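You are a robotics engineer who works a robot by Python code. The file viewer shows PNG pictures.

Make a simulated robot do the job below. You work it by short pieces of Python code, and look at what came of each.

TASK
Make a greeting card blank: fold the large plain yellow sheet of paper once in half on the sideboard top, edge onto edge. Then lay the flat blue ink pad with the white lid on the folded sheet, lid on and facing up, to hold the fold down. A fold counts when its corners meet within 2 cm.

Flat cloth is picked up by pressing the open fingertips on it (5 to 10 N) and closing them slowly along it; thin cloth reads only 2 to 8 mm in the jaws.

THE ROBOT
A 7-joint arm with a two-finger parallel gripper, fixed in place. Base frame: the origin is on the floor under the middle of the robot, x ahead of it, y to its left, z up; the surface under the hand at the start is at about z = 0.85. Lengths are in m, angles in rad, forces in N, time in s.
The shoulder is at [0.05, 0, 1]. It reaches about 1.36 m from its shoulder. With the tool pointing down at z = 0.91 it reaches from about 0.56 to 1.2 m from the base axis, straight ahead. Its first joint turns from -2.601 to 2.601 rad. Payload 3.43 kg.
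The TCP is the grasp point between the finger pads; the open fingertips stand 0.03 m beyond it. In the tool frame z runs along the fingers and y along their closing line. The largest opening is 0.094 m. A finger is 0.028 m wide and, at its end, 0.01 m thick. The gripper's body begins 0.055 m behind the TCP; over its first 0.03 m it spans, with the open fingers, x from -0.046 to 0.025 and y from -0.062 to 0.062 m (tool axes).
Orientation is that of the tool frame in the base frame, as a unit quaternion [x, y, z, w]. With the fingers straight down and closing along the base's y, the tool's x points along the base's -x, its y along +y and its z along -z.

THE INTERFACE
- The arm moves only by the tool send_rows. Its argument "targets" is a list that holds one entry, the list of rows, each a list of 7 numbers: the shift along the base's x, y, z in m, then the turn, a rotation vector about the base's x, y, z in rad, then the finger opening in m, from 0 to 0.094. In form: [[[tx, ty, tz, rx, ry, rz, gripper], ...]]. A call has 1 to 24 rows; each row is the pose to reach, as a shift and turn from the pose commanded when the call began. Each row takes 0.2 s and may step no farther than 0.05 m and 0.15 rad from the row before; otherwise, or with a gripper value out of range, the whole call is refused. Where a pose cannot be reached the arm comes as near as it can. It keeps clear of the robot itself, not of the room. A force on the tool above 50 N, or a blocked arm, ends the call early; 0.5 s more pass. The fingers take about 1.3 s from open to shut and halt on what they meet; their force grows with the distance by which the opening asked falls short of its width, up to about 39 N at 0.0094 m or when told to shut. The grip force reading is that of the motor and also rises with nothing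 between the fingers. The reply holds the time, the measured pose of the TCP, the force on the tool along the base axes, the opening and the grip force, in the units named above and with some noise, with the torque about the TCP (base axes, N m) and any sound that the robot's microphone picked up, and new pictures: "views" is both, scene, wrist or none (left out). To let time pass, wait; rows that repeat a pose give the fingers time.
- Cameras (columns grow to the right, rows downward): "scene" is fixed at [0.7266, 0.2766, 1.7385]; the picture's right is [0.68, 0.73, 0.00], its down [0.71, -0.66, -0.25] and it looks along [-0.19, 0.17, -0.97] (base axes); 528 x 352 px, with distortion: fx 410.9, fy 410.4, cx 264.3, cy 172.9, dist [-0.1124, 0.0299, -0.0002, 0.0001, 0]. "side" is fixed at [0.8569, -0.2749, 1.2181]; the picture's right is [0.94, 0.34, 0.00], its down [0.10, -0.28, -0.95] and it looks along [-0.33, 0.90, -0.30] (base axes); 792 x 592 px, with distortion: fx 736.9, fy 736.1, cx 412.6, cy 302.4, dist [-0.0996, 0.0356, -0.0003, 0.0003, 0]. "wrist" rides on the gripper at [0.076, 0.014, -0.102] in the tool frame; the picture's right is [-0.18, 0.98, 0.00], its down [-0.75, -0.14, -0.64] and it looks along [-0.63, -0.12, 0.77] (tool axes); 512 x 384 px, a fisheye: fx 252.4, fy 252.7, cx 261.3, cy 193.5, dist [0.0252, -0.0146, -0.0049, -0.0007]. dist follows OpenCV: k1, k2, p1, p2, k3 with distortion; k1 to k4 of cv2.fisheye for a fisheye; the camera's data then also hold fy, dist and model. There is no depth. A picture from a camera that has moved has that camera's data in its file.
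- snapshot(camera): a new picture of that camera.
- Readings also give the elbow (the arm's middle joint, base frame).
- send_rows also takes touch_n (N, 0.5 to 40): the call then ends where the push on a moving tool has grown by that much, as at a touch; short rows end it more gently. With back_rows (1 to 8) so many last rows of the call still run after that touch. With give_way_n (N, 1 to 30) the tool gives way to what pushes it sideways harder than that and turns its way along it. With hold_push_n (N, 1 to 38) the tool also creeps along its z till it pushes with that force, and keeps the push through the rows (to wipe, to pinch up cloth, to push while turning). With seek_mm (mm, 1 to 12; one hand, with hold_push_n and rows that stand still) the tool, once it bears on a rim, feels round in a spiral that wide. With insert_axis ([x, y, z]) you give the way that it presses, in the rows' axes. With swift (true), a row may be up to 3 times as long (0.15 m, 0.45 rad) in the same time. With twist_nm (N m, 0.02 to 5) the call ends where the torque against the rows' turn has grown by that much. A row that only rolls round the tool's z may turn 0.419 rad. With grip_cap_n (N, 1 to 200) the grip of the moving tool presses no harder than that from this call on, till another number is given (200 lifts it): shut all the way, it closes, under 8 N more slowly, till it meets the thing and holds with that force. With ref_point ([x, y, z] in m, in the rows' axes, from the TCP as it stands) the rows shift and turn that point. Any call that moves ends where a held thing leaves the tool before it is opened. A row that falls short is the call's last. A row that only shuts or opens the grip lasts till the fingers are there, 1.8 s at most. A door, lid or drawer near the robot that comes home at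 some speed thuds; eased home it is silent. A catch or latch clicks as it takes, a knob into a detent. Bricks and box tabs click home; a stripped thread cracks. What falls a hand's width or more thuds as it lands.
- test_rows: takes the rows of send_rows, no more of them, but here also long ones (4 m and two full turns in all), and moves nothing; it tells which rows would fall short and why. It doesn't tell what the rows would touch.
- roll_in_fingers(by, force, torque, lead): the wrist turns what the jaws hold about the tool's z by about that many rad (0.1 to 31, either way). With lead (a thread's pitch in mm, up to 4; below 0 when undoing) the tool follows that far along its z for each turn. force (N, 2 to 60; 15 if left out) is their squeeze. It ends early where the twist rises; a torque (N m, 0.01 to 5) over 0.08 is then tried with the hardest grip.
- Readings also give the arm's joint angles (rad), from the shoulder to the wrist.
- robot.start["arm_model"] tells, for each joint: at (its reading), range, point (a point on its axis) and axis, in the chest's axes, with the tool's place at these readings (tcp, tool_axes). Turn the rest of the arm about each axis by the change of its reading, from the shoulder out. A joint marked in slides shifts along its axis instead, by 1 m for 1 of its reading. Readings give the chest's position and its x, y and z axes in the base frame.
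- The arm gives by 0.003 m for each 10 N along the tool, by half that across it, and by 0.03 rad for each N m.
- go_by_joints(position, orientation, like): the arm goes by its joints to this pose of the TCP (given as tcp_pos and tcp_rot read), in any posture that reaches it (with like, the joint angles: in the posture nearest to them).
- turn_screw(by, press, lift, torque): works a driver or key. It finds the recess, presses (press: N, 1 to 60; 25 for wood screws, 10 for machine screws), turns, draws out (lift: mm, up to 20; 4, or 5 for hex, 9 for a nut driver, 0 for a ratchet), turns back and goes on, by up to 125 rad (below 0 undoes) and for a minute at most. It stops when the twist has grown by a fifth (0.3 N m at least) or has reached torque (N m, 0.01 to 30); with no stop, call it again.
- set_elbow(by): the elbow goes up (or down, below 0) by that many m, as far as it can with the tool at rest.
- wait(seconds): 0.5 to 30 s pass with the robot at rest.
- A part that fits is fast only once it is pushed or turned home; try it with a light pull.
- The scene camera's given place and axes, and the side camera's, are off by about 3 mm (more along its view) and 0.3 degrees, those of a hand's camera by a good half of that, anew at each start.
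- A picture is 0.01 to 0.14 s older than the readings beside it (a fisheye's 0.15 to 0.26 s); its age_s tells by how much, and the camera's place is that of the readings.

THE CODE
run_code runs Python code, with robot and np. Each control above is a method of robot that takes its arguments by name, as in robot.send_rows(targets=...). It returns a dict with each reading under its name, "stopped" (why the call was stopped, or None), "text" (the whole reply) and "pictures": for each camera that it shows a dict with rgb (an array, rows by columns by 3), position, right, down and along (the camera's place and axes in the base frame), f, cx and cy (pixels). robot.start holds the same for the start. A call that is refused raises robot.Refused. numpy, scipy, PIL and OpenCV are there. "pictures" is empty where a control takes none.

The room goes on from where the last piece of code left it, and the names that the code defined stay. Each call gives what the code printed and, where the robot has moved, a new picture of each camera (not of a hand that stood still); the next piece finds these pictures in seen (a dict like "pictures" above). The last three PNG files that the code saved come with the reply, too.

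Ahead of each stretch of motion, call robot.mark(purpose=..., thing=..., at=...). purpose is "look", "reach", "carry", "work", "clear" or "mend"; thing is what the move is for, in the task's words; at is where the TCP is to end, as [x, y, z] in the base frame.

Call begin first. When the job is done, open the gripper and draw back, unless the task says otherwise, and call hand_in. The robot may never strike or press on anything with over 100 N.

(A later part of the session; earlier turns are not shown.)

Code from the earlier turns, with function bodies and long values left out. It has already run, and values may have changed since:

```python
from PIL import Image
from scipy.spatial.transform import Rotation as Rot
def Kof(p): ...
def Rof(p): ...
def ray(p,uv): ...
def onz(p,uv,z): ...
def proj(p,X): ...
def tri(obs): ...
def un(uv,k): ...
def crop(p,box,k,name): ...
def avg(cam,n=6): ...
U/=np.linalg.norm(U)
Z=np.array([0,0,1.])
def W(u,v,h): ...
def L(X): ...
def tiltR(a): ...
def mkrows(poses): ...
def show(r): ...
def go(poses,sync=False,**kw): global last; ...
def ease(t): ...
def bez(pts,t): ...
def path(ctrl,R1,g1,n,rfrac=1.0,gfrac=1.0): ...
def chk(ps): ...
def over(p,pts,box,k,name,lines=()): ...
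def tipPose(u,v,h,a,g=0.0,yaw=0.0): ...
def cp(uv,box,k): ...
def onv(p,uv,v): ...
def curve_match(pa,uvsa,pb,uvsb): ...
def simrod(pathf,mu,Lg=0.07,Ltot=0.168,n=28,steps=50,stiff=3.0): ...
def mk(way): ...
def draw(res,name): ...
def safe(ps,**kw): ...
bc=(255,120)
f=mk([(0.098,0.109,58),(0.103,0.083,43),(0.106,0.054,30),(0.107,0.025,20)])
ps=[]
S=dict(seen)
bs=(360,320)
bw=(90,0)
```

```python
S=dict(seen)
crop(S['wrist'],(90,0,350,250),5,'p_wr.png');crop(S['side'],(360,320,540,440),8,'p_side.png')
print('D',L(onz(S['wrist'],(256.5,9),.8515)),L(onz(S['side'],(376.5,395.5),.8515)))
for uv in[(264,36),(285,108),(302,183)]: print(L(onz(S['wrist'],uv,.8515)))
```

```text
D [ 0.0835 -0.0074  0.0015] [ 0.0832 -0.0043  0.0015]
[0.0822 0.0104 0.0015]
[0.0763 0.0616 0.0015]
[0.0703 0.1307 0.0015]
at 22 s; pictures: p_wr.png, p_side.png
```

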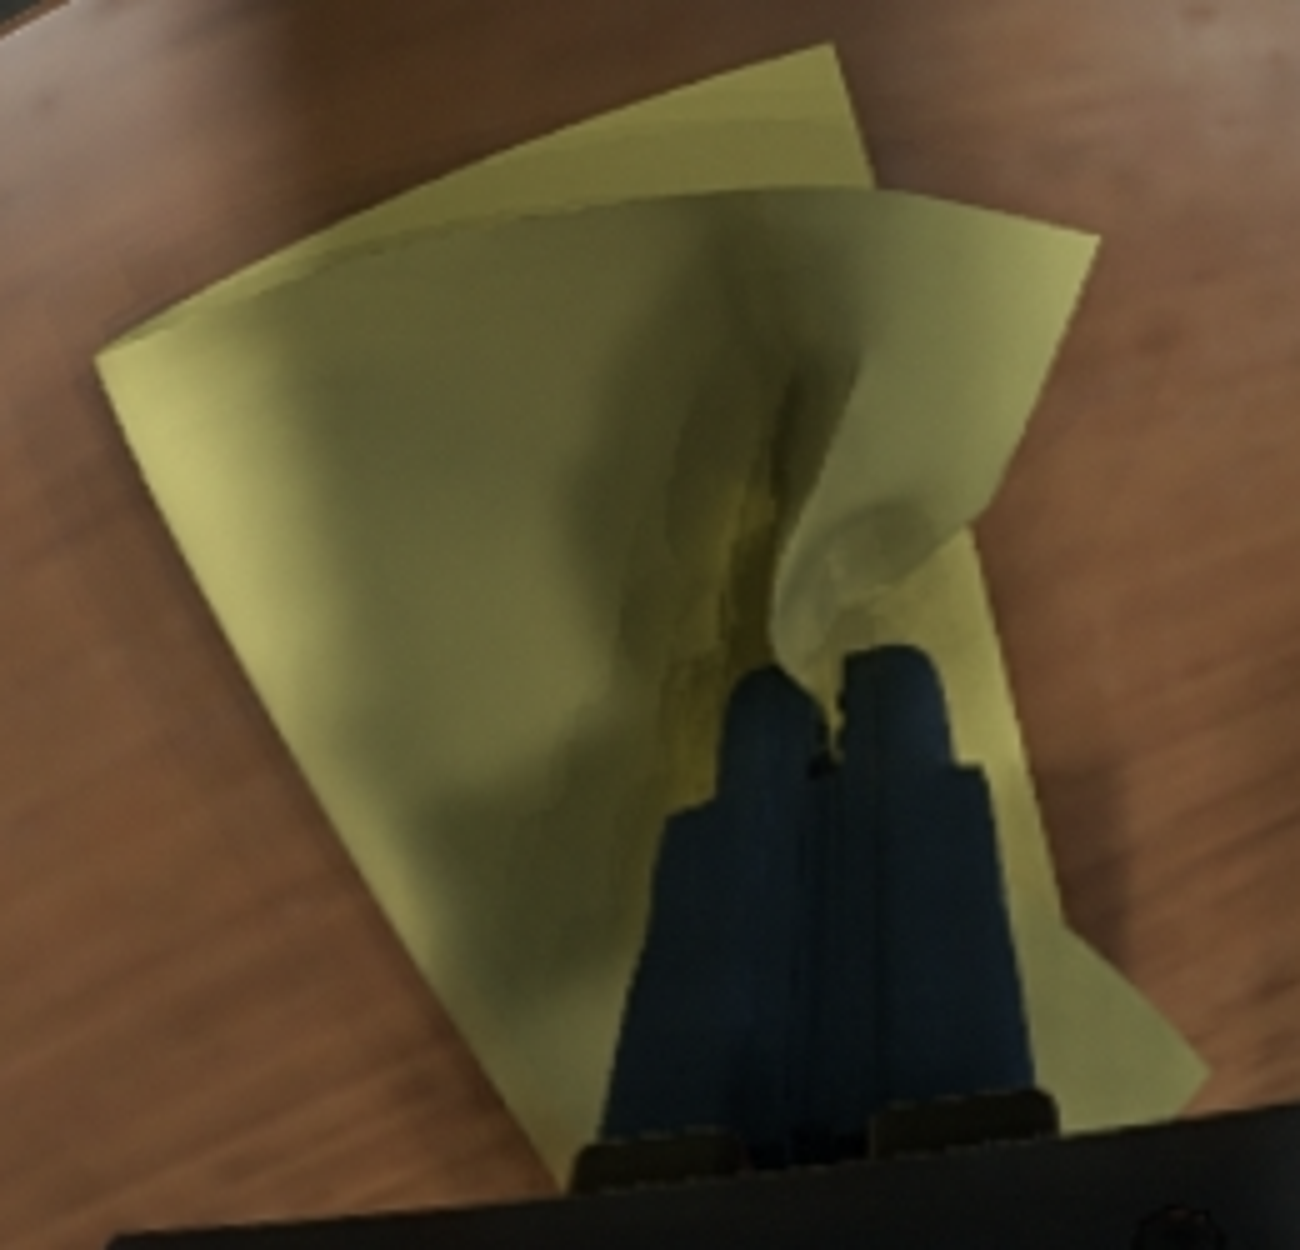

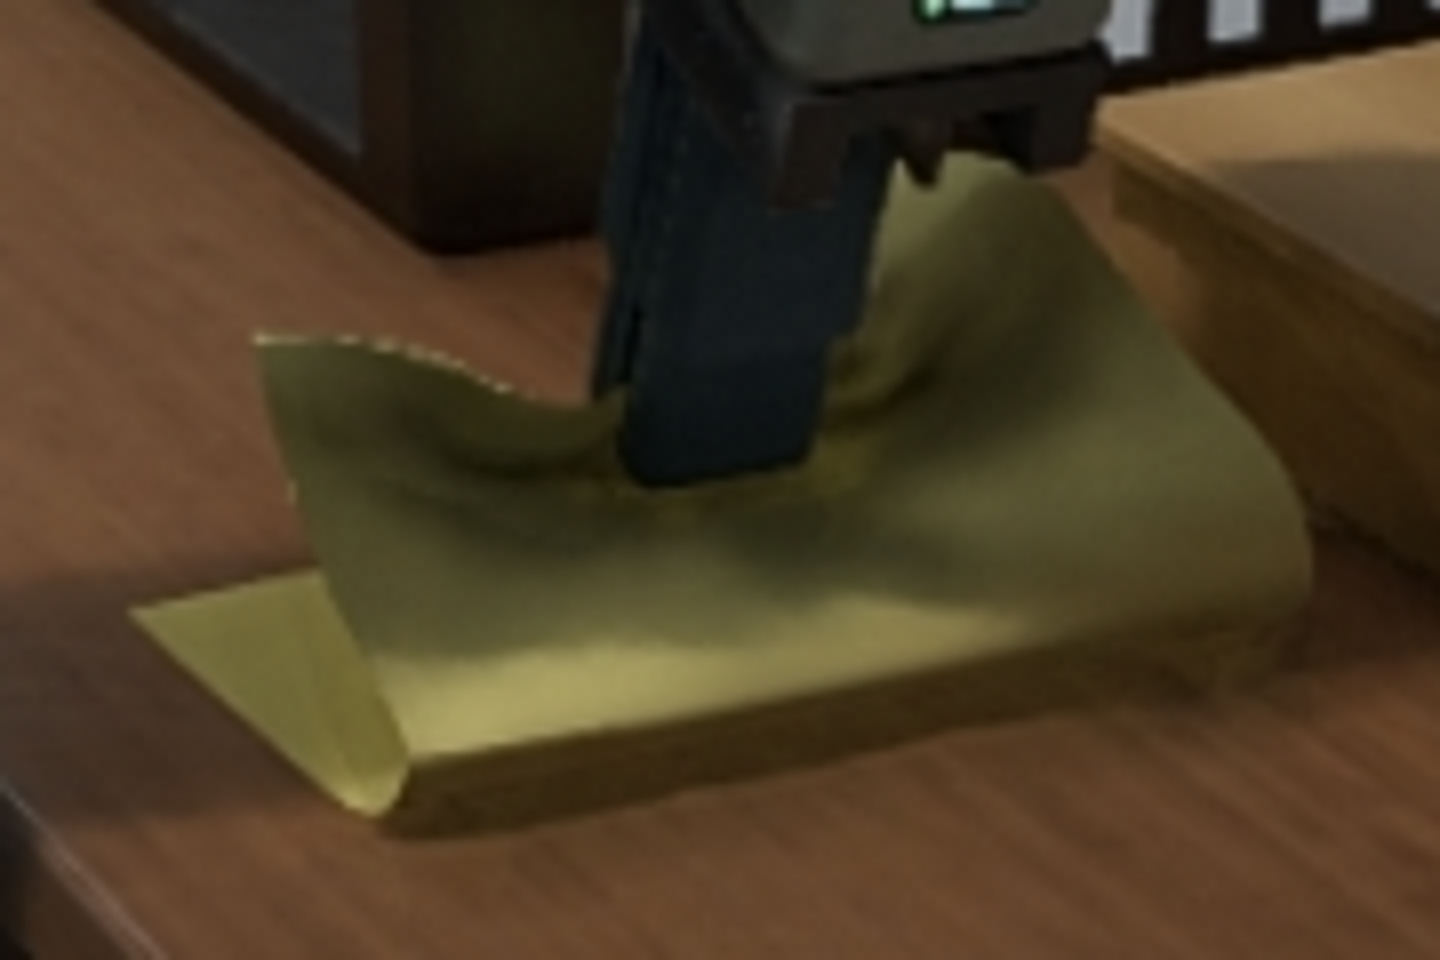

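```python
q=robot.snapshot(camera='wrist');print(q['text'][:200]);w2=q['pictures']['wrist']
print(np.abs(w2['rgb'].astype(float)-S['wrist']['rgb']).mean())
wu=[cp(x,bw,5) for x in [(1100,236),(900,190),(750,190),(600,207),(450,222),(330,255),(200,310),(97,357)]]
su=[cp(x,bs,8) for x in [(255,338),(275,420),(300,500),(325,570),(360,640),(390,705),(410,765),(400,800)]]
E=curve_match(S['wrist'],wu,S['side'],su)
for v in(0.0,0.004):
  print(v,[onv(S['side'],cp(x,bs,8),v)[[0,2]] for x in [(360,640),(390,705),(410,765),(400,800),(375,816),(340,798)]])
for uv in [(97,357),(330,790),(565,1190)]: print(L(onz(S['wrist'],cp(uv,bw,5),.868)))
```

```text
taken
1.59381103515625
[0.0721 0.018  0.0372] [0.0011, 0.0011]
[0.0968 0.0088 0.0478] [0.0012, 0.0012]
[0.1109 0.0047 0.0537] [0.0001, 0.0001]
[0.1217 0.0032 0.0475] [0.0, 0.0]
[0.1336 0.0009 0.045 ] [0.0, 0.0]
[0.1441 0.0004 0.0384] [0.0, 0.0]
[0.1577 0.001  0.03  ] [0.0, 0.0]
[0.17   0.0013 0.0239] [0.0, 0.0]
0.0 [array([0.1636, 0.03  ]), array([0.1745, 0.0251]), array([0.1817, 0.0194]), array([0.1781, 0.0126]), array([0.1689, 0.006 ]), array([0.1558, 0.0027])]
0.004 [array([0.1534, 0.0249]), array([0.1645, 0.02  ]), array([0.1717, 0.0142]), array([0.1681, 0.0073]), array([0.1588, 0.0005]), array([ 0.1455, -0.0028])]
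[0.1715 0.0015 0.018 ]
[0.1663 0.0581 0.018 ]
[0.1619 0.1323 0.018 ]
at 22 s; pictures: none, as the robot has not moved
```

```python
import inspect
src='''
def simrod2(pathf,mu,Lg=0.08,Ltot=0.166,n=33,steps=50,stiff=4.0,ls=0.045,k0=2.0):
    ds=Ltot/n; sarr=np.arange(n)*ds
    Bk=1+(stiff-1)*np.exp(-(sarr/ls)**4); Bk[0]=k0
    wg=1/Lg**3; kc=4e9*ds
    u0,h0,a0=pathf(0); th=np.full(n,-np.radians(a0)); out=[]
    xprev=u0+ds*np.cumsum(np.cos(th)); Nn=np.zeros(n)
    T=np.tril(np.ones((n,n))); Dm=np.eye(n)-np.eye(n,k=-1)
    for k in range(steps+1):
        u0,h0,a0=pathf(k/steps); c=-np.radians(a0)
        for it in range(6):
            def f(th,hess=False):
                x=u0+ds*np.cumsum(np.cos(th));y=h0+ds*np.cumsum(np.sin(th))
                d=Dm@th;d[0]-=c
                pen=np.minimum(y,0);dx=x-xprev;e=2e-5;q=np.sqrt(dx*dx+e*e)
                E=.5*np.sum(Bk*d*d)/ds+wg*ds*y.sum()+.5*kc*np.sum(pen**2)+mu*np.sum(Nn*q)
                if not hess: return E
                gx=mu*Nn*dx/q;gy=wg*ds+kc*pen
                Jx=T*(-ds*np.sin(th));Jy=T*(ds*np.cos(th))
                g=Dm.T@(Bk*d)/ds+Jx.T@gx+Jy.T@gy
                H=Dm.T@(Bk[:,None]*Dm)/ds+Jx.T@((mu*Nn/q)[:,None]*Jx)+Jy.T@((kc*(y<0))[:,None]*Jy)
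                return E,g,H
            for j in range(40):
                E,g,H=f(th,True);st=-np.linalg.solve(H,g);al=1
                while f(th+al*st)>E and al>1e-4: al*=.5
                th=th+al*st
                if np.abs(al*st).max()<1e-5: break
            y=h0+ds*np.cumsum(np.sin(th));Nn=.4*Nn+.6*(-kc*np.minimum(y,0))
        xprev=u0+ds*np.cumsum(np.cos(th));out.append((np.r_[u0,xprev],np.r_[h0,y],a0,Nn.sum()))
    return out
'''
exec(src)
pre=[(0.10,0.17,107),(0.115,0.15,96),(0.12,0.13,76),(0.105,0.111,58),(0.103,0.083,43),(0.106,0.054,30),(0.106,0.025,20)]
def lin(way):
    way=np.array(way,float);x=np.linspace(0,1,len(way));return lambda t:np.array([np.interp(t,x,way[:,j]) for j in range(3)])
res=[]
for k0,st in((0.15,8),(0.4,5),(2,5)):
  for mu in (0.2,0.3,0.4):
    o=simrod2(lin(pre),mu,steps=60,k0=k0,stiff=st);x,y,a,N=o[-1]
    print(k0,st,mu,'edge',np.array([q[0][-1] for q in o[30::10]]).round(3),'apex',x.max().round(3),'top',y.max().round(3));res.append((f'{k0} {mu}',[q[:3] for q in o]))
draw(res,'sim.png')
```

```text
0.15 8 0.2 edge [ 0.024 -0.004 -0.036 -0.054] apex 0.106 top 0.025
0.15 8 0.3 edge [0.222 0.243 0.259 0.269] apex 0.269 top 0.025
0.15 8 0.4 edge [0.085 0.085 0.085 0.085] apex 0.106 top 0.035
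0.4 5 0.2 edge [0.044 0.044 0.044 0.121] apex 0.185 top 0.039
0.4 5 0.3 edge [0.053 0.053 0.053 0.101] apex 0.177 top 0.035
0.4 5 0.4 edge [0.074 0.074 0.074 0.089] apex 0.172 top 0.032
2 5 0.2 edge [0.053 0.053 0.053 0.099] apex 0.177 top 0.03
2 5 0.3 edge [0.055 0.055 0.055 0.083] apex 0.17 top 0.027
2 5 0.4 edge [0.061 0.061 0.061 0.072] apex 0.166 top 0.025
at 22 s; pictures: sim.png
```

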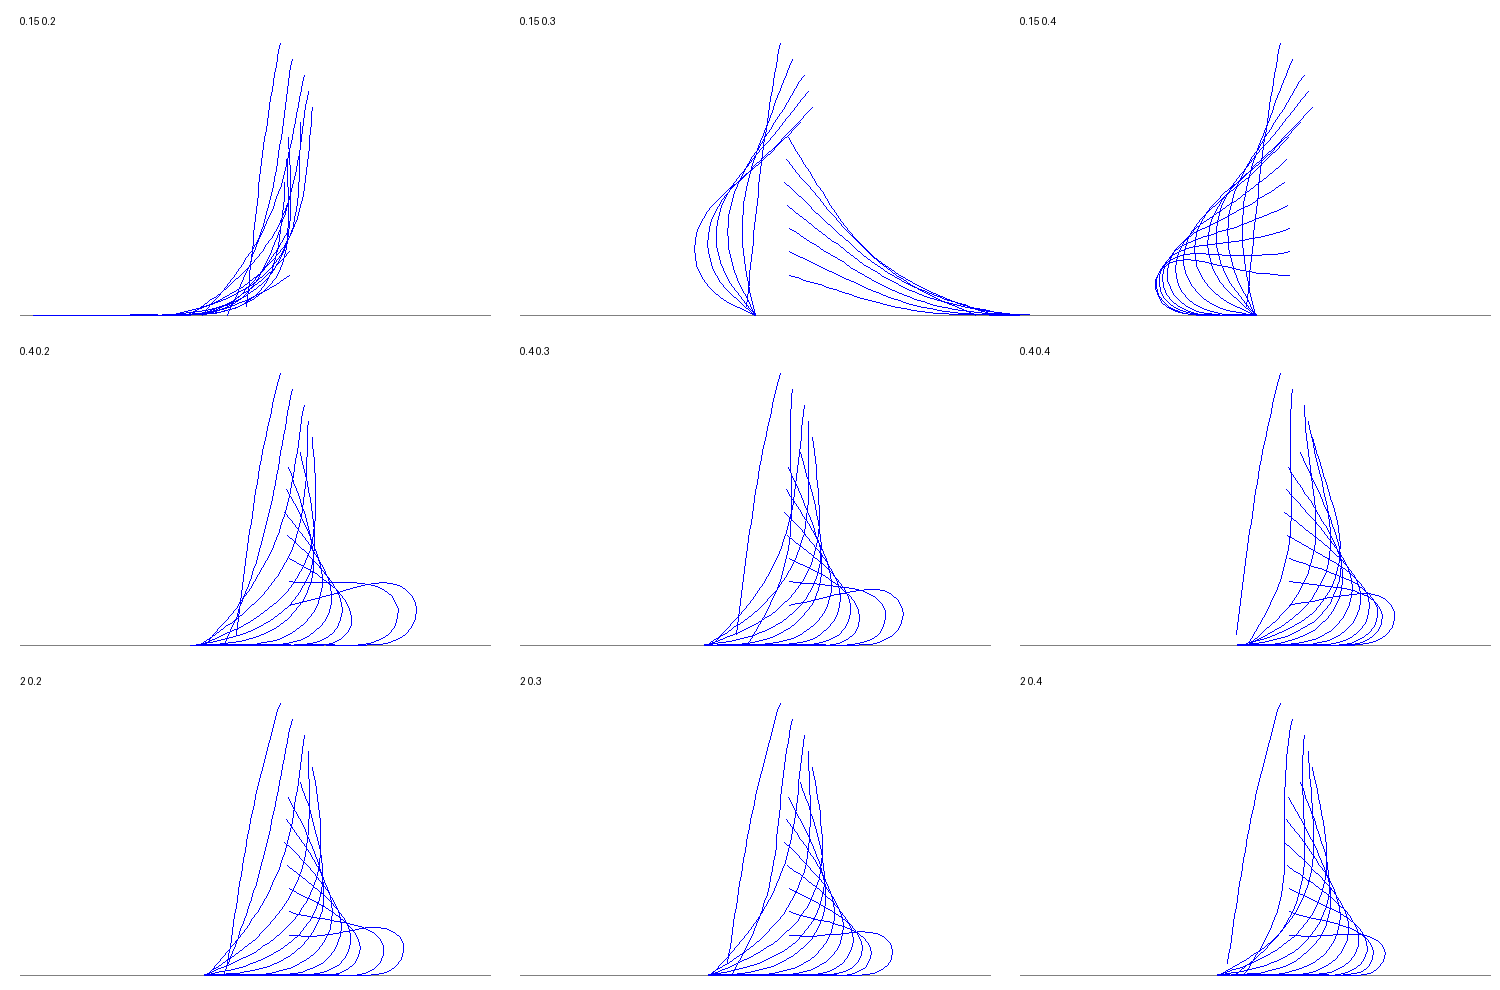

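```python
res=[]
for k0,st,mu in ((2,5,0.36),(0.8,5,0.43),(0.4,5,0.52),(2,1.5,0.4)):
  for a in (20,35,50):
    post=[(0.108,0.032,a),(0.122,0.030,a),(0.122,0.02,a),(0.122,0.012,a),(0.122,0.007,a),(0.122,0.003,a)]
    o=simrod2(lin(pre+post),mu,steps=120,k0=k0,stiff=st)
    print(k0,st,mu,a,'offset',np.array([q[0][0]-q[0][-1] for q in o[60::10]]).round(3),'top',o[-1][1].max().round(3));res.append((f'{k0} {mu} {a}',[q[:3] for q in o[60:]]))
draw(res,'sim.png')
```

```text
2 5 0.36 20 offset [0.03  0.031 0.035 0.024 0.017 0.012 0.007] top 0.024
2 5 0.36 35 offset [0.03  0.032 0.044 0.029 0.02  0.014 0.008] top 0.023
2 5 0.36 50 offset [0.03  0.032 0.045 0.032 0.022 0.015 0.005] top 0.021
0.8 5 0.43 20 offset [0.029 0.03  0.035 0.024 0.017 0.013 0.01 ] top 0.027
0.8 5 0.43 35 offset [0.029 0.03  0.043 0.029 0.021 0.017 0.014] top 0.025
0.8 5 0.43 50 offset [0.029 0.031 0.044 0.033 0.024 0.02  0.016] top 0.023
0.4 5 0.52 20 offset [0.027 0.029 0.043 0.043 0.043 0.043 0.043] top 0.029
0.4 5 0.52 35 offset [0.027 0.029 0.043 0.043 0.043 0.043 0.043] top 0.029
0.4 5 0.52 50 offset [0.027 0.029 0.043 0.043 0.043 0.043 0.043] top 0.029
2 1.5 0.4 20 offset [-0.163 -0.161 -0.162 -0.163 -0.165 -0.165 -0.166] top 0.003
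2 1.5 0.4 35 offset [-0.163 -0.159 -0.16  -0.162 -0.164 -0.165 -0.166] top 0.003
2 1.5 0.4 50 offset [-0.163 -0.157 -0.157 -0.161 -0.163 -0.164 -0.165] top 0.003
at 22 s; pictures: sim.png
```

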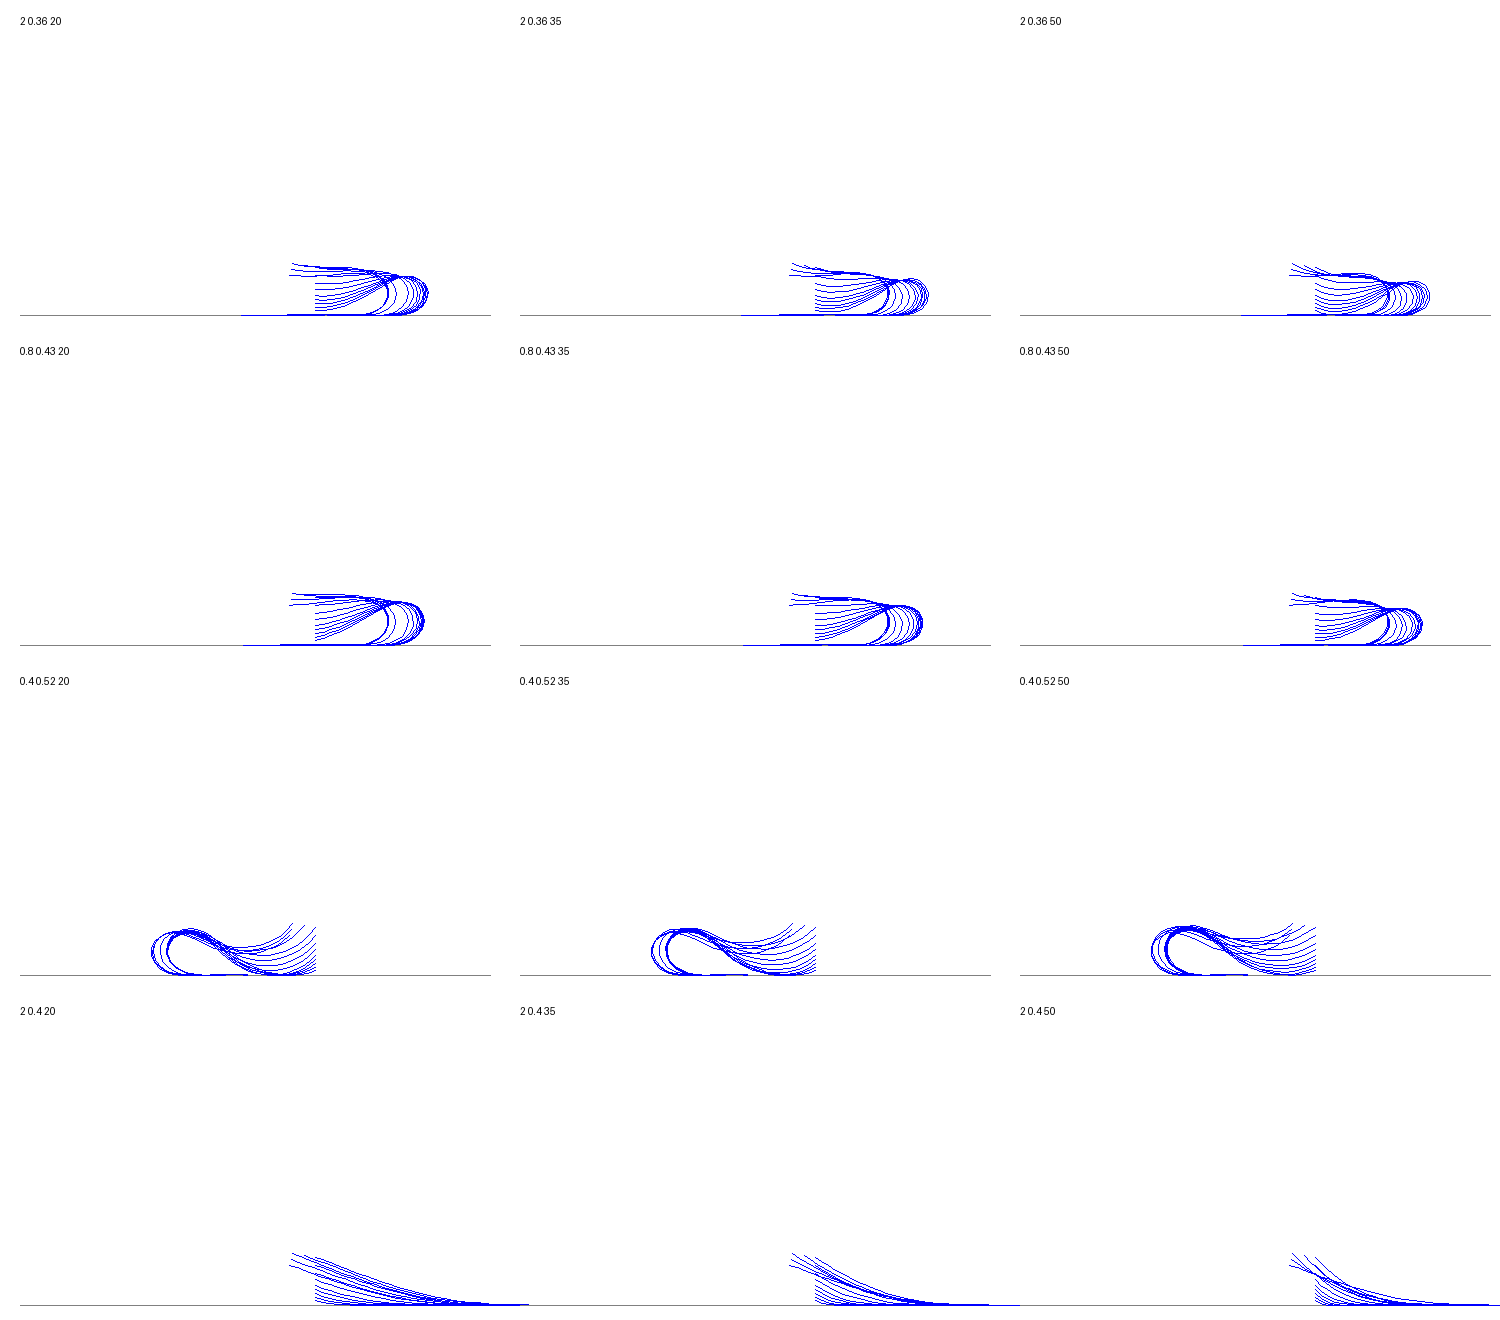

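```python
def tipPose2(u,v,h,a,roll=0.0,yaw=0.0,g=0.0):
    R=Rot.from_rotvec(Z*np.radians(yaw))*Rot.from_rotvec(U*np.radians(roll))*tiltR(np.radians(a)); return (W(u,v,h)-R.apply([0,0,.03]),R,g)
ps=[tipPose2(0.107,0.074-0.002*t,0.025-0.011*t**1.5,20+4*t,-4*min(1,1.4*t)) for t in [ease(i/5) for i in range(1,6)]]
robot.mark(purpose='work',thing='large plain yellow sheet of paper',at=list(map(float,ps[-1][0])))
r=safe(ps,views='both')
S=r['pictures'];print(S.keys())
crop(S['wrist'],(90,0,350,250),5,'p_wr.png')
```

```text
max step 0.003850749884357716 0.03555247245144136
t 23.6 stop None tcp [0.6248, 0.4927, 0.8916] tipL [0.1051 0.0731 0.0143] F [0.5, 0.0, -0.3] T [0.02, 0.02, 0.02] w 0.0016 gf 39.3 q [-0.604, 1.667, 0.14, 0.14, 0.414, -1.778, -0.054]
dict_keys(['scene', 'wrist'])
at 24 s; pictures: scene, wrist, side, p_wr.png
```

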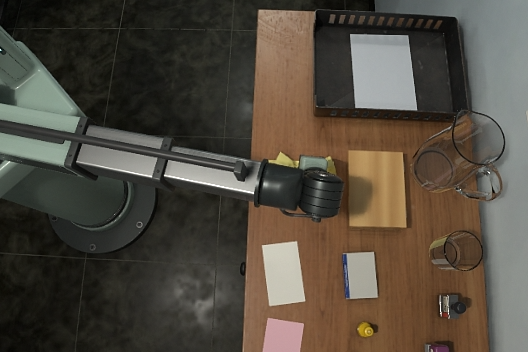

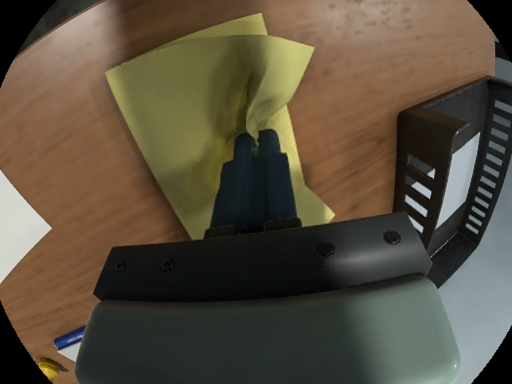

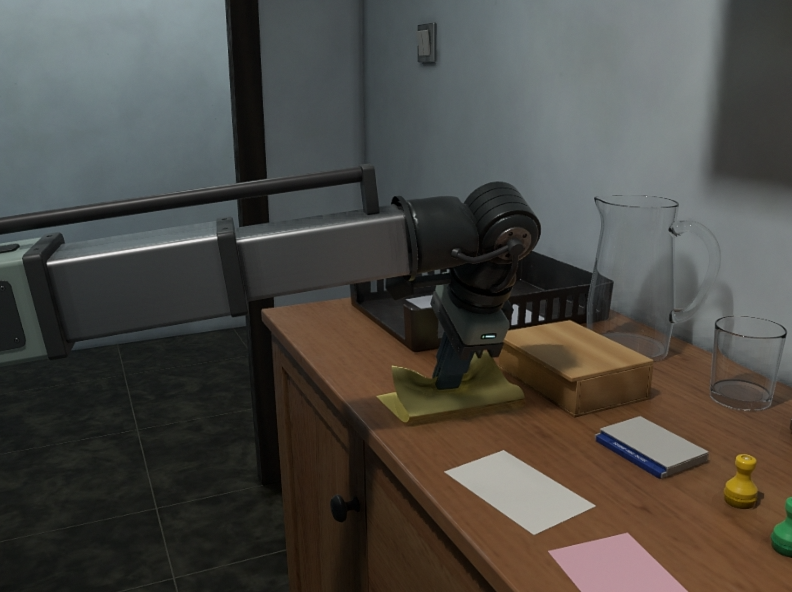

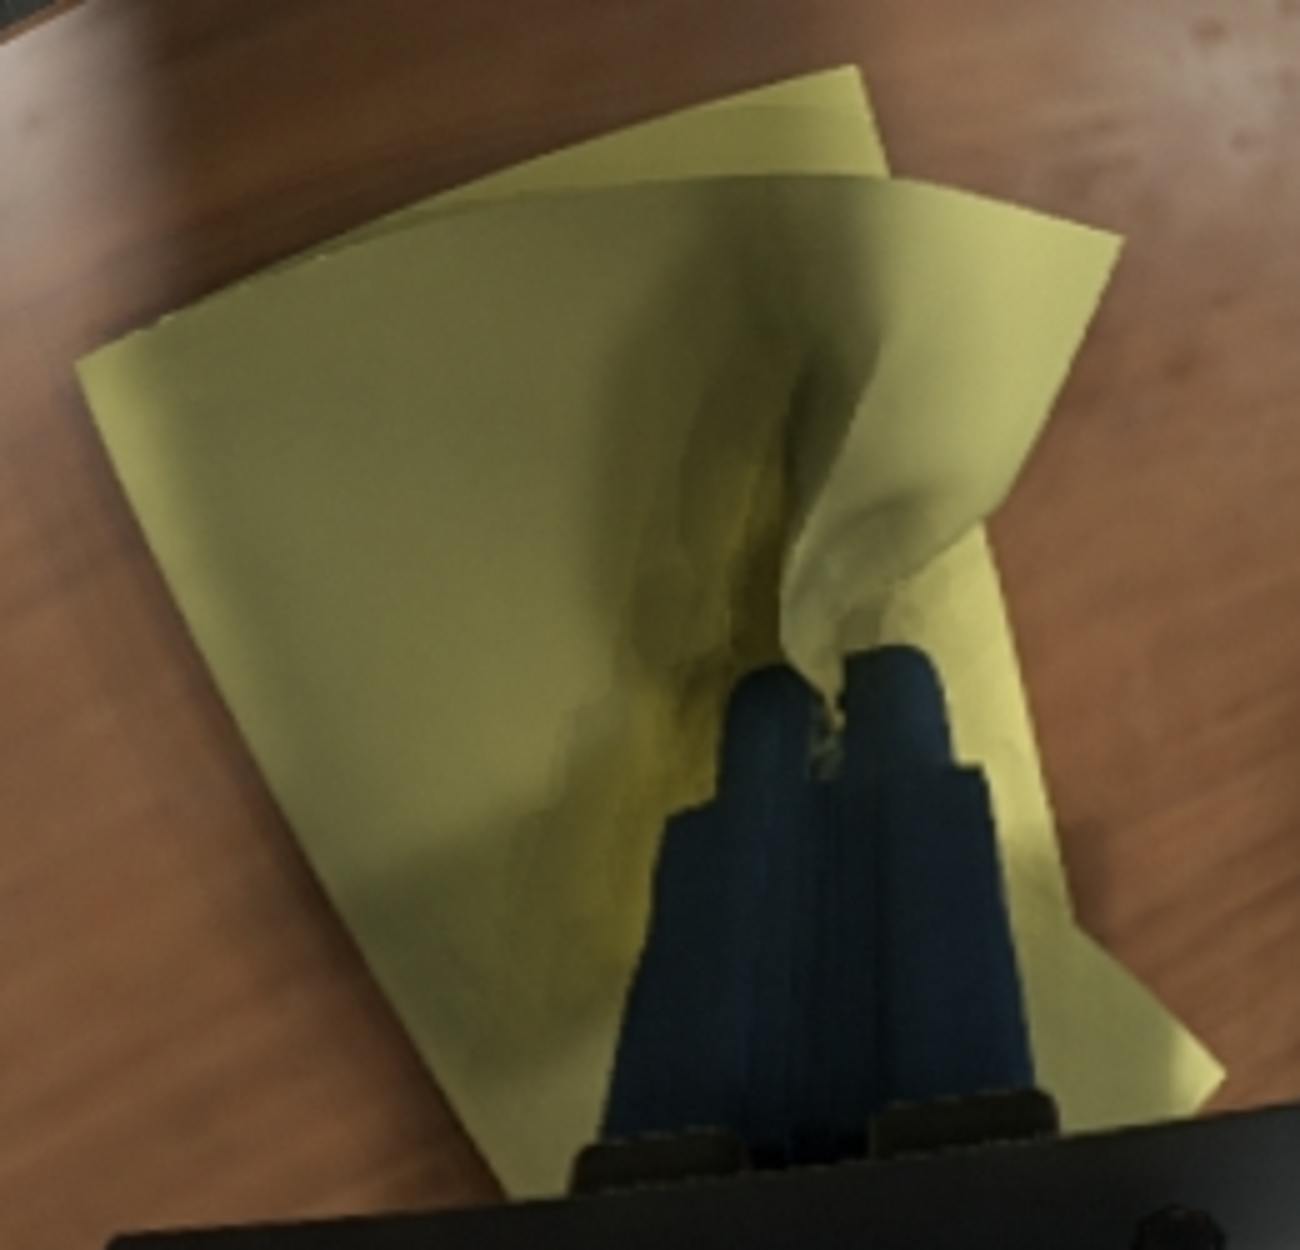

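```python
S=dict(seen)
for uv in[(857,64),(888,175),(985,525),(1073,915)]: print(L(onz(S['wrist'],cp(uv,bw,5),.8515)))
for uv in [(76,363),(290,830),(507,1195)]: print('apex',L(onz(S['wrist'],cp(uv,bw,5),.862)))
crop(S['side'],(360,320,540,440),8,'p_side.png');crop(S['scene'],(255,130,370,210),10,'p_sc.png')
```

```text
[ 0.0814 -0.0061  0.0015]
[0.0806 0.0081 0.0015]
[0.0771 0.0548 0.0015]
[0.0731 0.1189 0.0015]
apex [0.172  0.0005 0.012 ]
apex [0.1702 0.0564 0.012 ]
apex [0.167  0.1159 0.012 ]
at 24 s; pictures: p_side.png, p_sc.png
```

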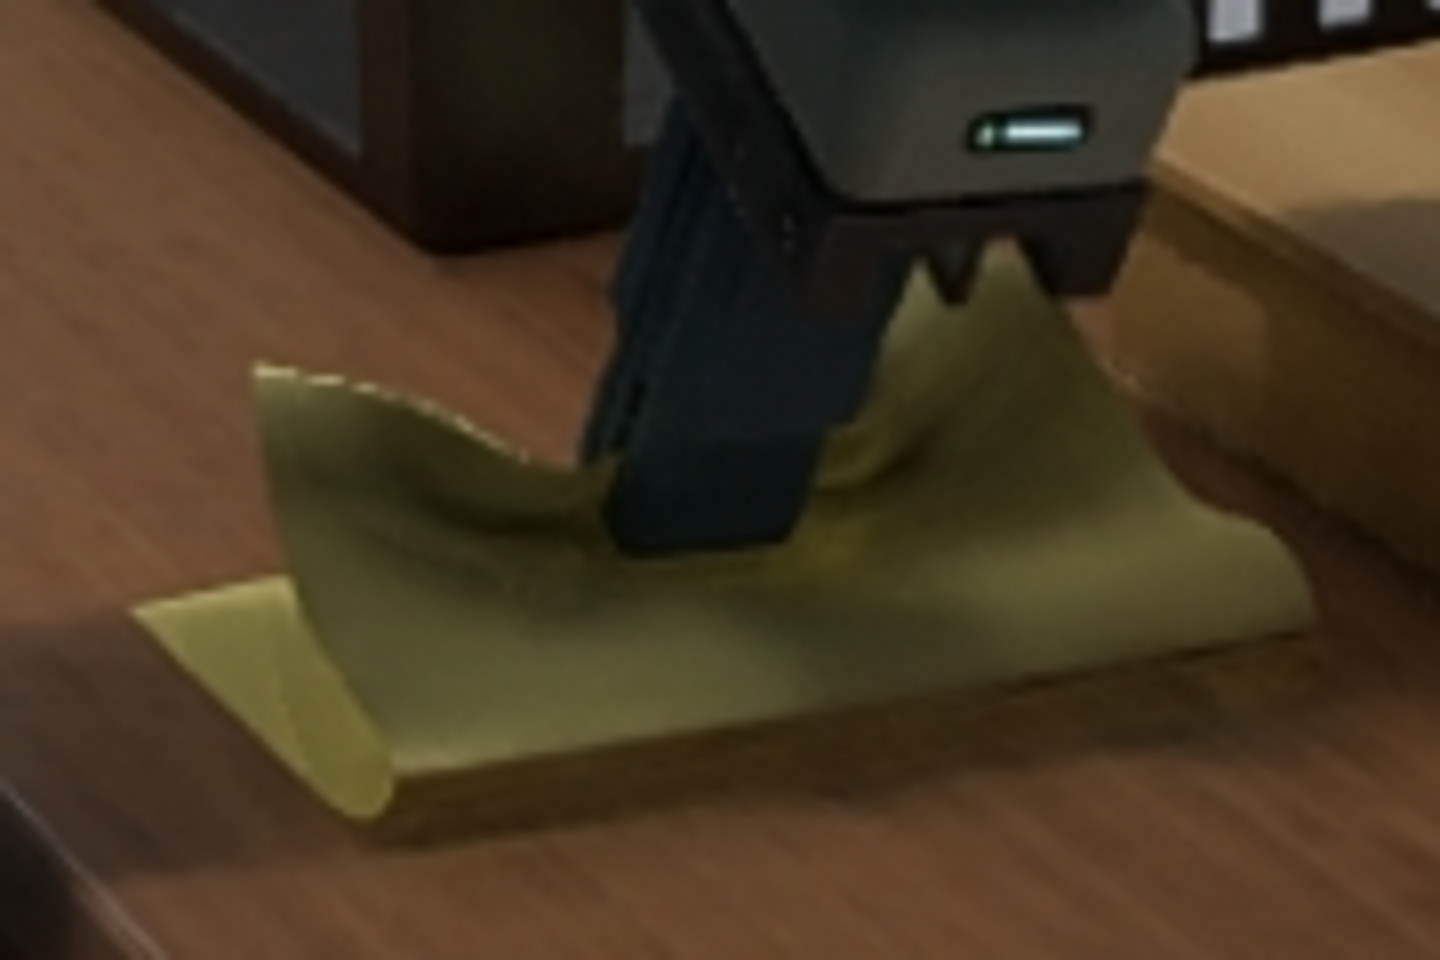

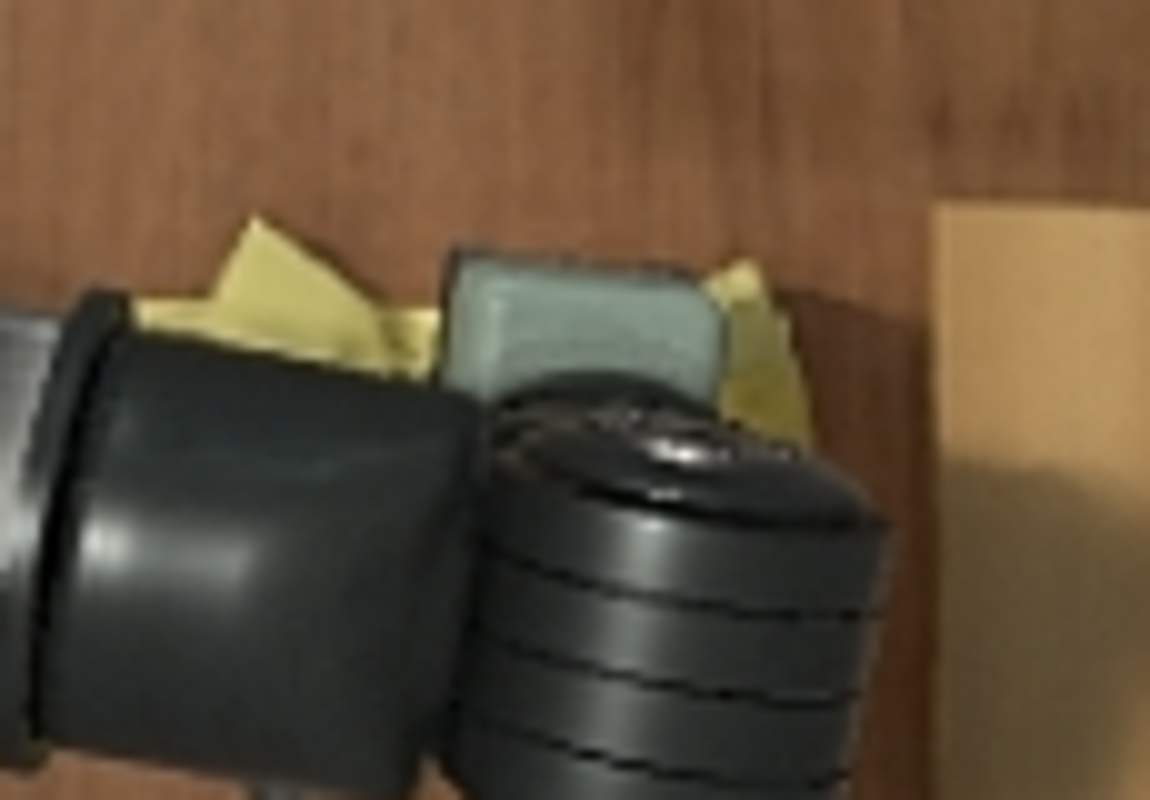

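```python
ps=[tipPose2(0.107+0.015*t,0.072-0.003*t,0.014+0.001*np.sin(np.pi*t),24+2*t,-4,3.5*t) for t in [ease(i/5) for i in range(1,6)]]
robot.mark(purpose='work',thing='large plain yellow sheet of paper',at=list(map(float,ps[-1][0])))
r=safe(ps,views='wrist')
S=r['pictures']
crop(S['wrist'],(90,0,350,250),5,'p_wr.png')
```

```text
max step 0.0047279690216789644 0.020189963453802855
t 24.7 stop None tcp [0.6321, 0.4795, 0.8903] tipL [0.1189 0.0691 0.0134] F [-0.7, 0.8, 0.1] T [0.02, 0.0, -0.03] w 0.0016 gf 38.8 q [-0.578, 1.662, 0.141, 0.141, 0.442, -1.808, -0.127]
at 25 s; pictures: scene, wrist, side, p_wr.png
```

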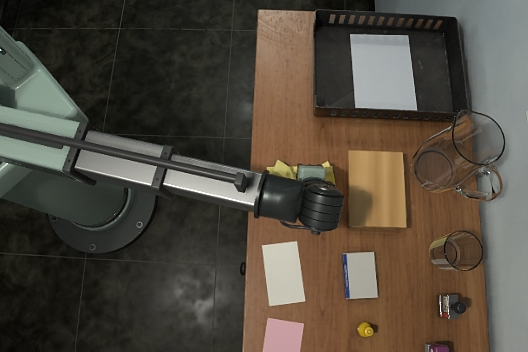

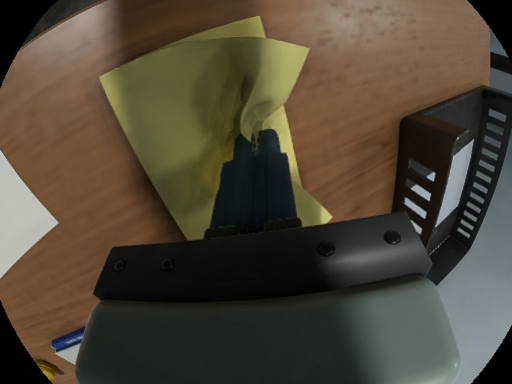

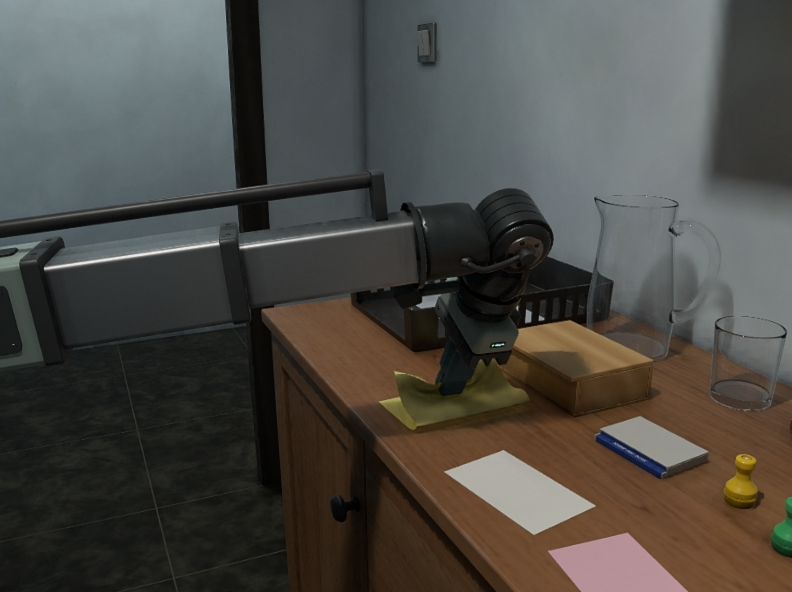

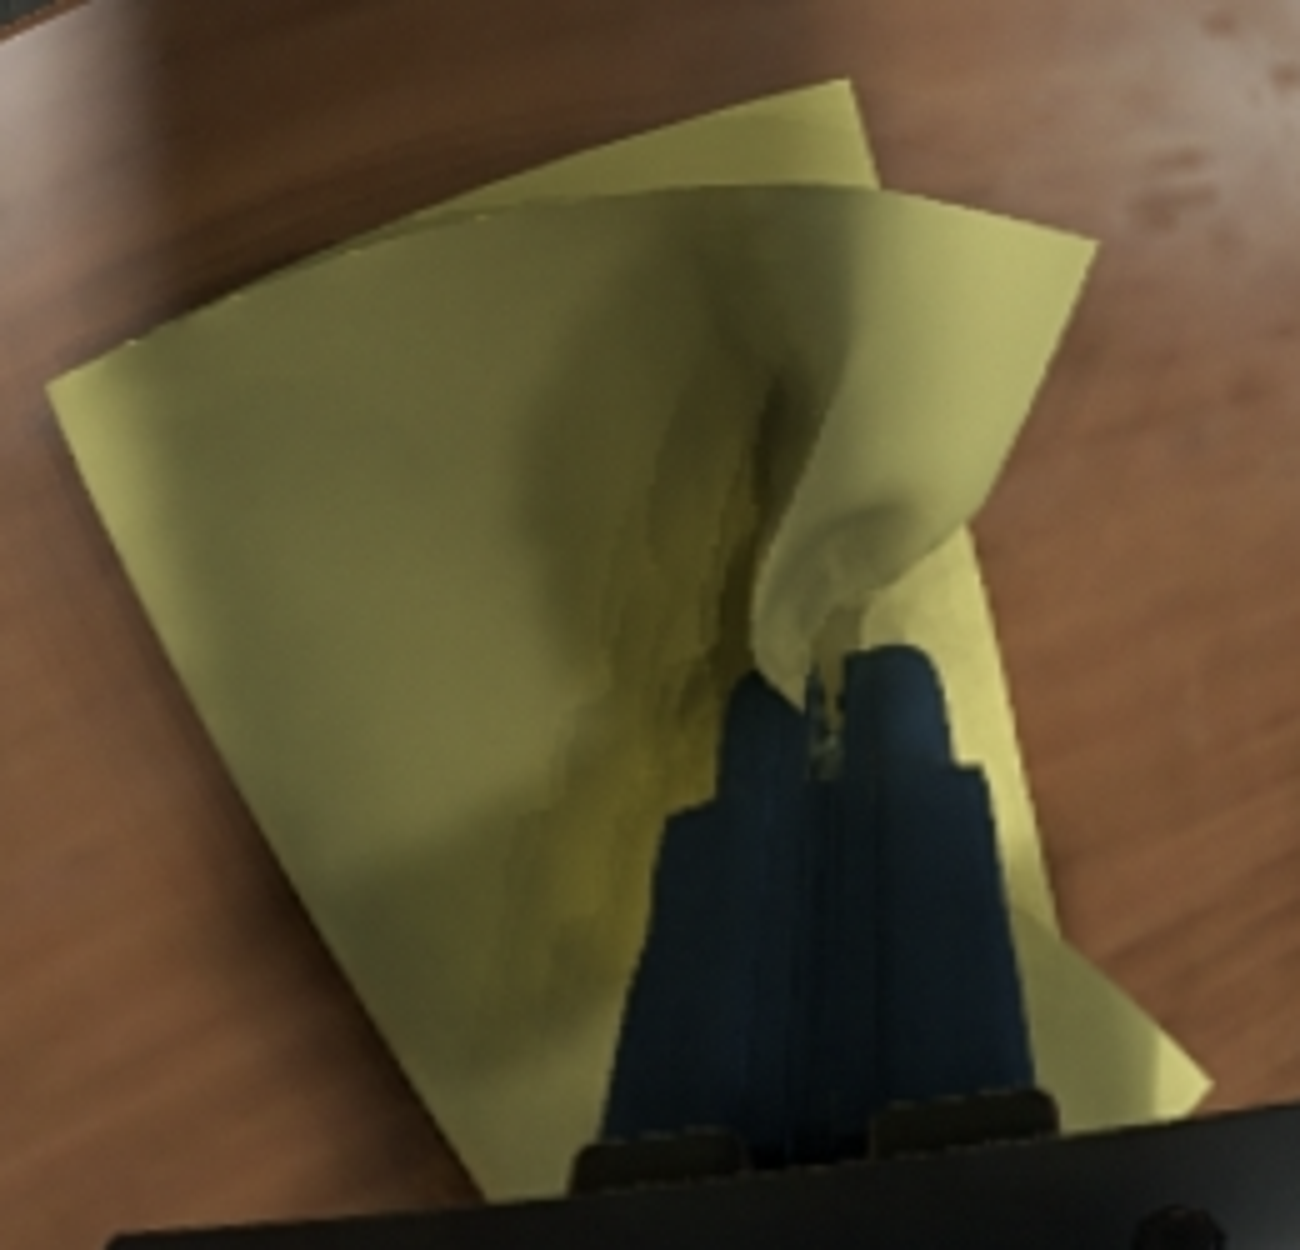

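```python
S=dict(seen)
for uv in[(850,77),(880,190),(968,525),(1060,935)]: print(L(onz(S['wrist'],cp(uv,bw,5),.8515)))
for uv in [(46,385),(260,830),(487,1198)]: print('apex',L(onz(S['wrist'],cp(uv,bw,5),.860)))
crop(S['side'],(360,330,540,450),8,'p_side.png');crop(avg('wrist',4),(215,80,305,180),12,'p_wr.png')
```

```text
[ 0.1019 -0.0098  0.0015]
[0.1005 0.0045 0.0015]
[0.0954 0.0488 0.0015]
[0.0879 0.1162 0.0015]
apex [0.1945 0.0012 0.01  ]
apex [0.1894 0.0543 0.01  ]
apex [0.1825 0.1139 0.01  ]
at 25 s; pictures: p_side.png, p_wr.png
```

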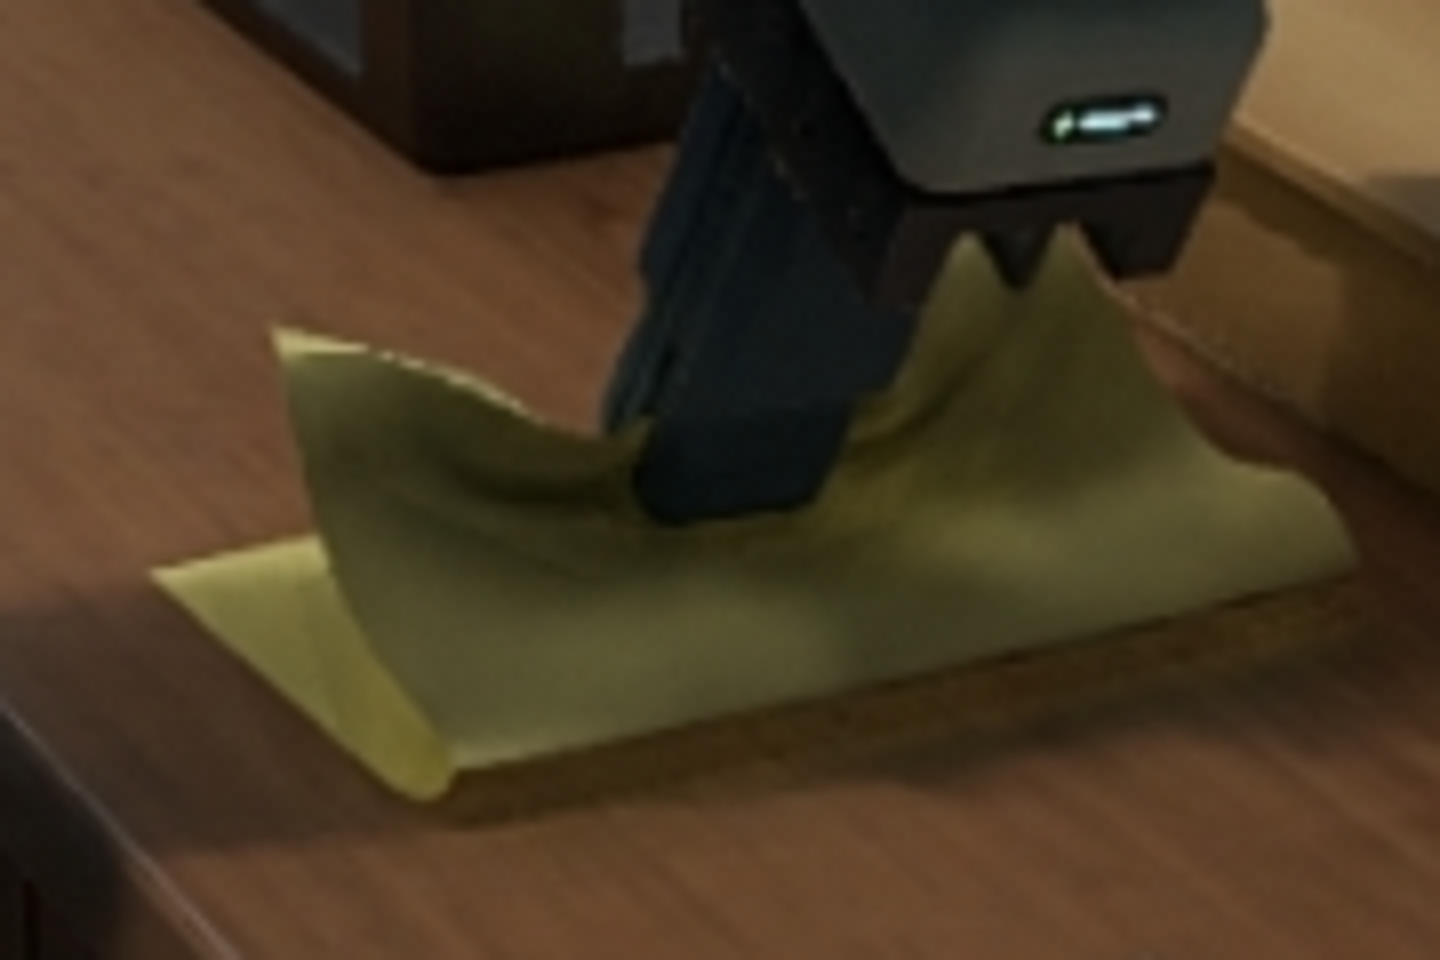

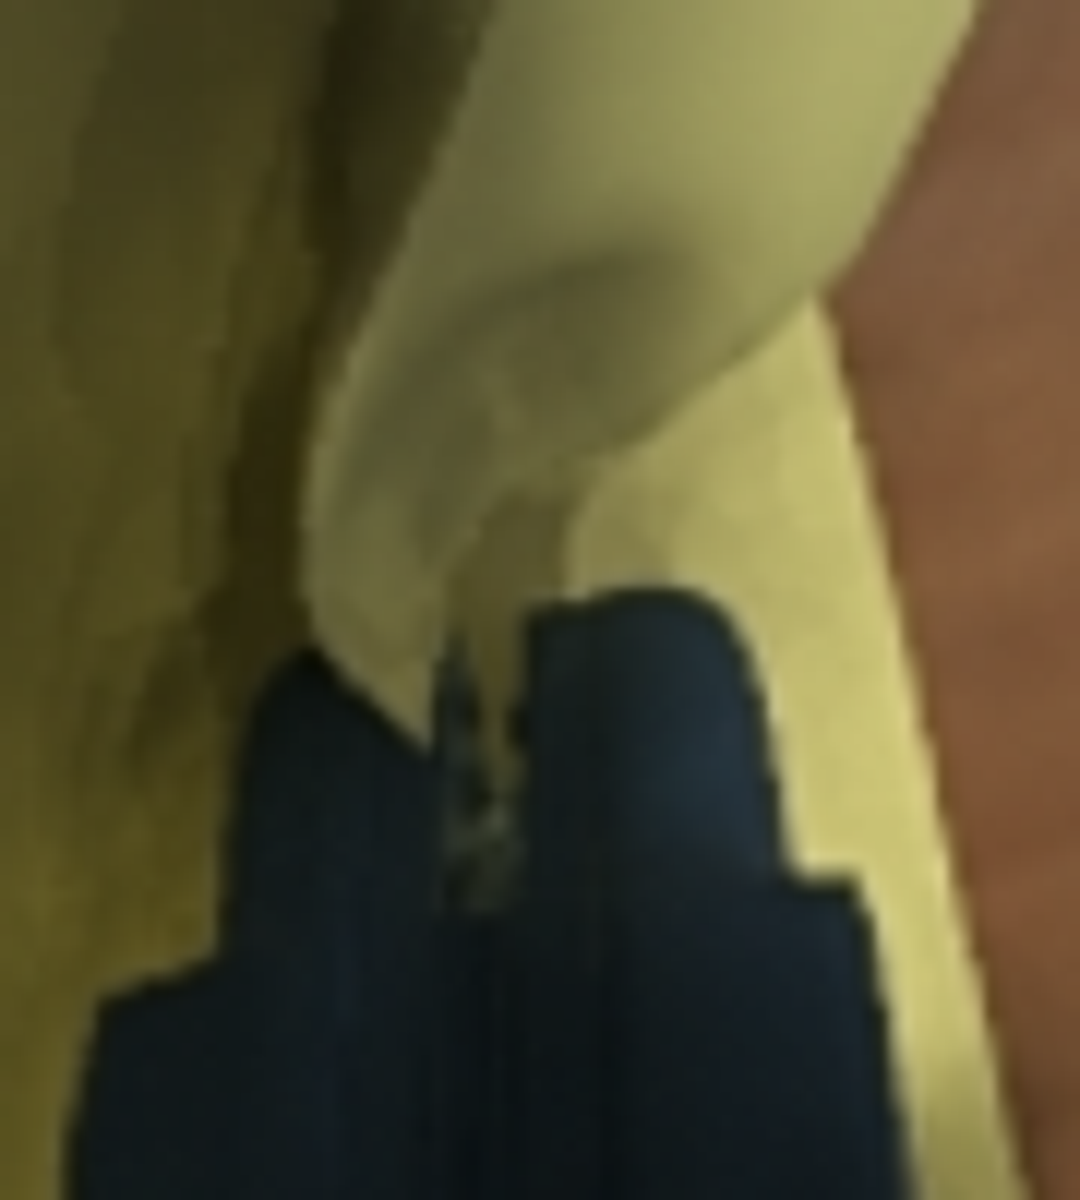

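```python
sdA=avg('side',8);wrA=avg('wrist',6)
bs=(372,365)
def cropb(p,box,k,name,gain=1.6):
    Image.fromarray(np.clip(p['rgb']*gain,0,255).astype(np.uint8)).crop(box).resize(((box[2]-box[0])*k,(box[3]-box[1])*k),Image.BICUBIC).save(name)
cropb(sdA,(372,365,442,440),16,'p_side.png',1.8);cropb(sdA,(480,355,540,420),16,'p_side2.png',1.8)
cropb(wrA,(90,0,350,250),5,'p_wr.png',1.2)
```

```text
at 25 s; pictures: p_side.png, p_side2.png, p_wr.png
```

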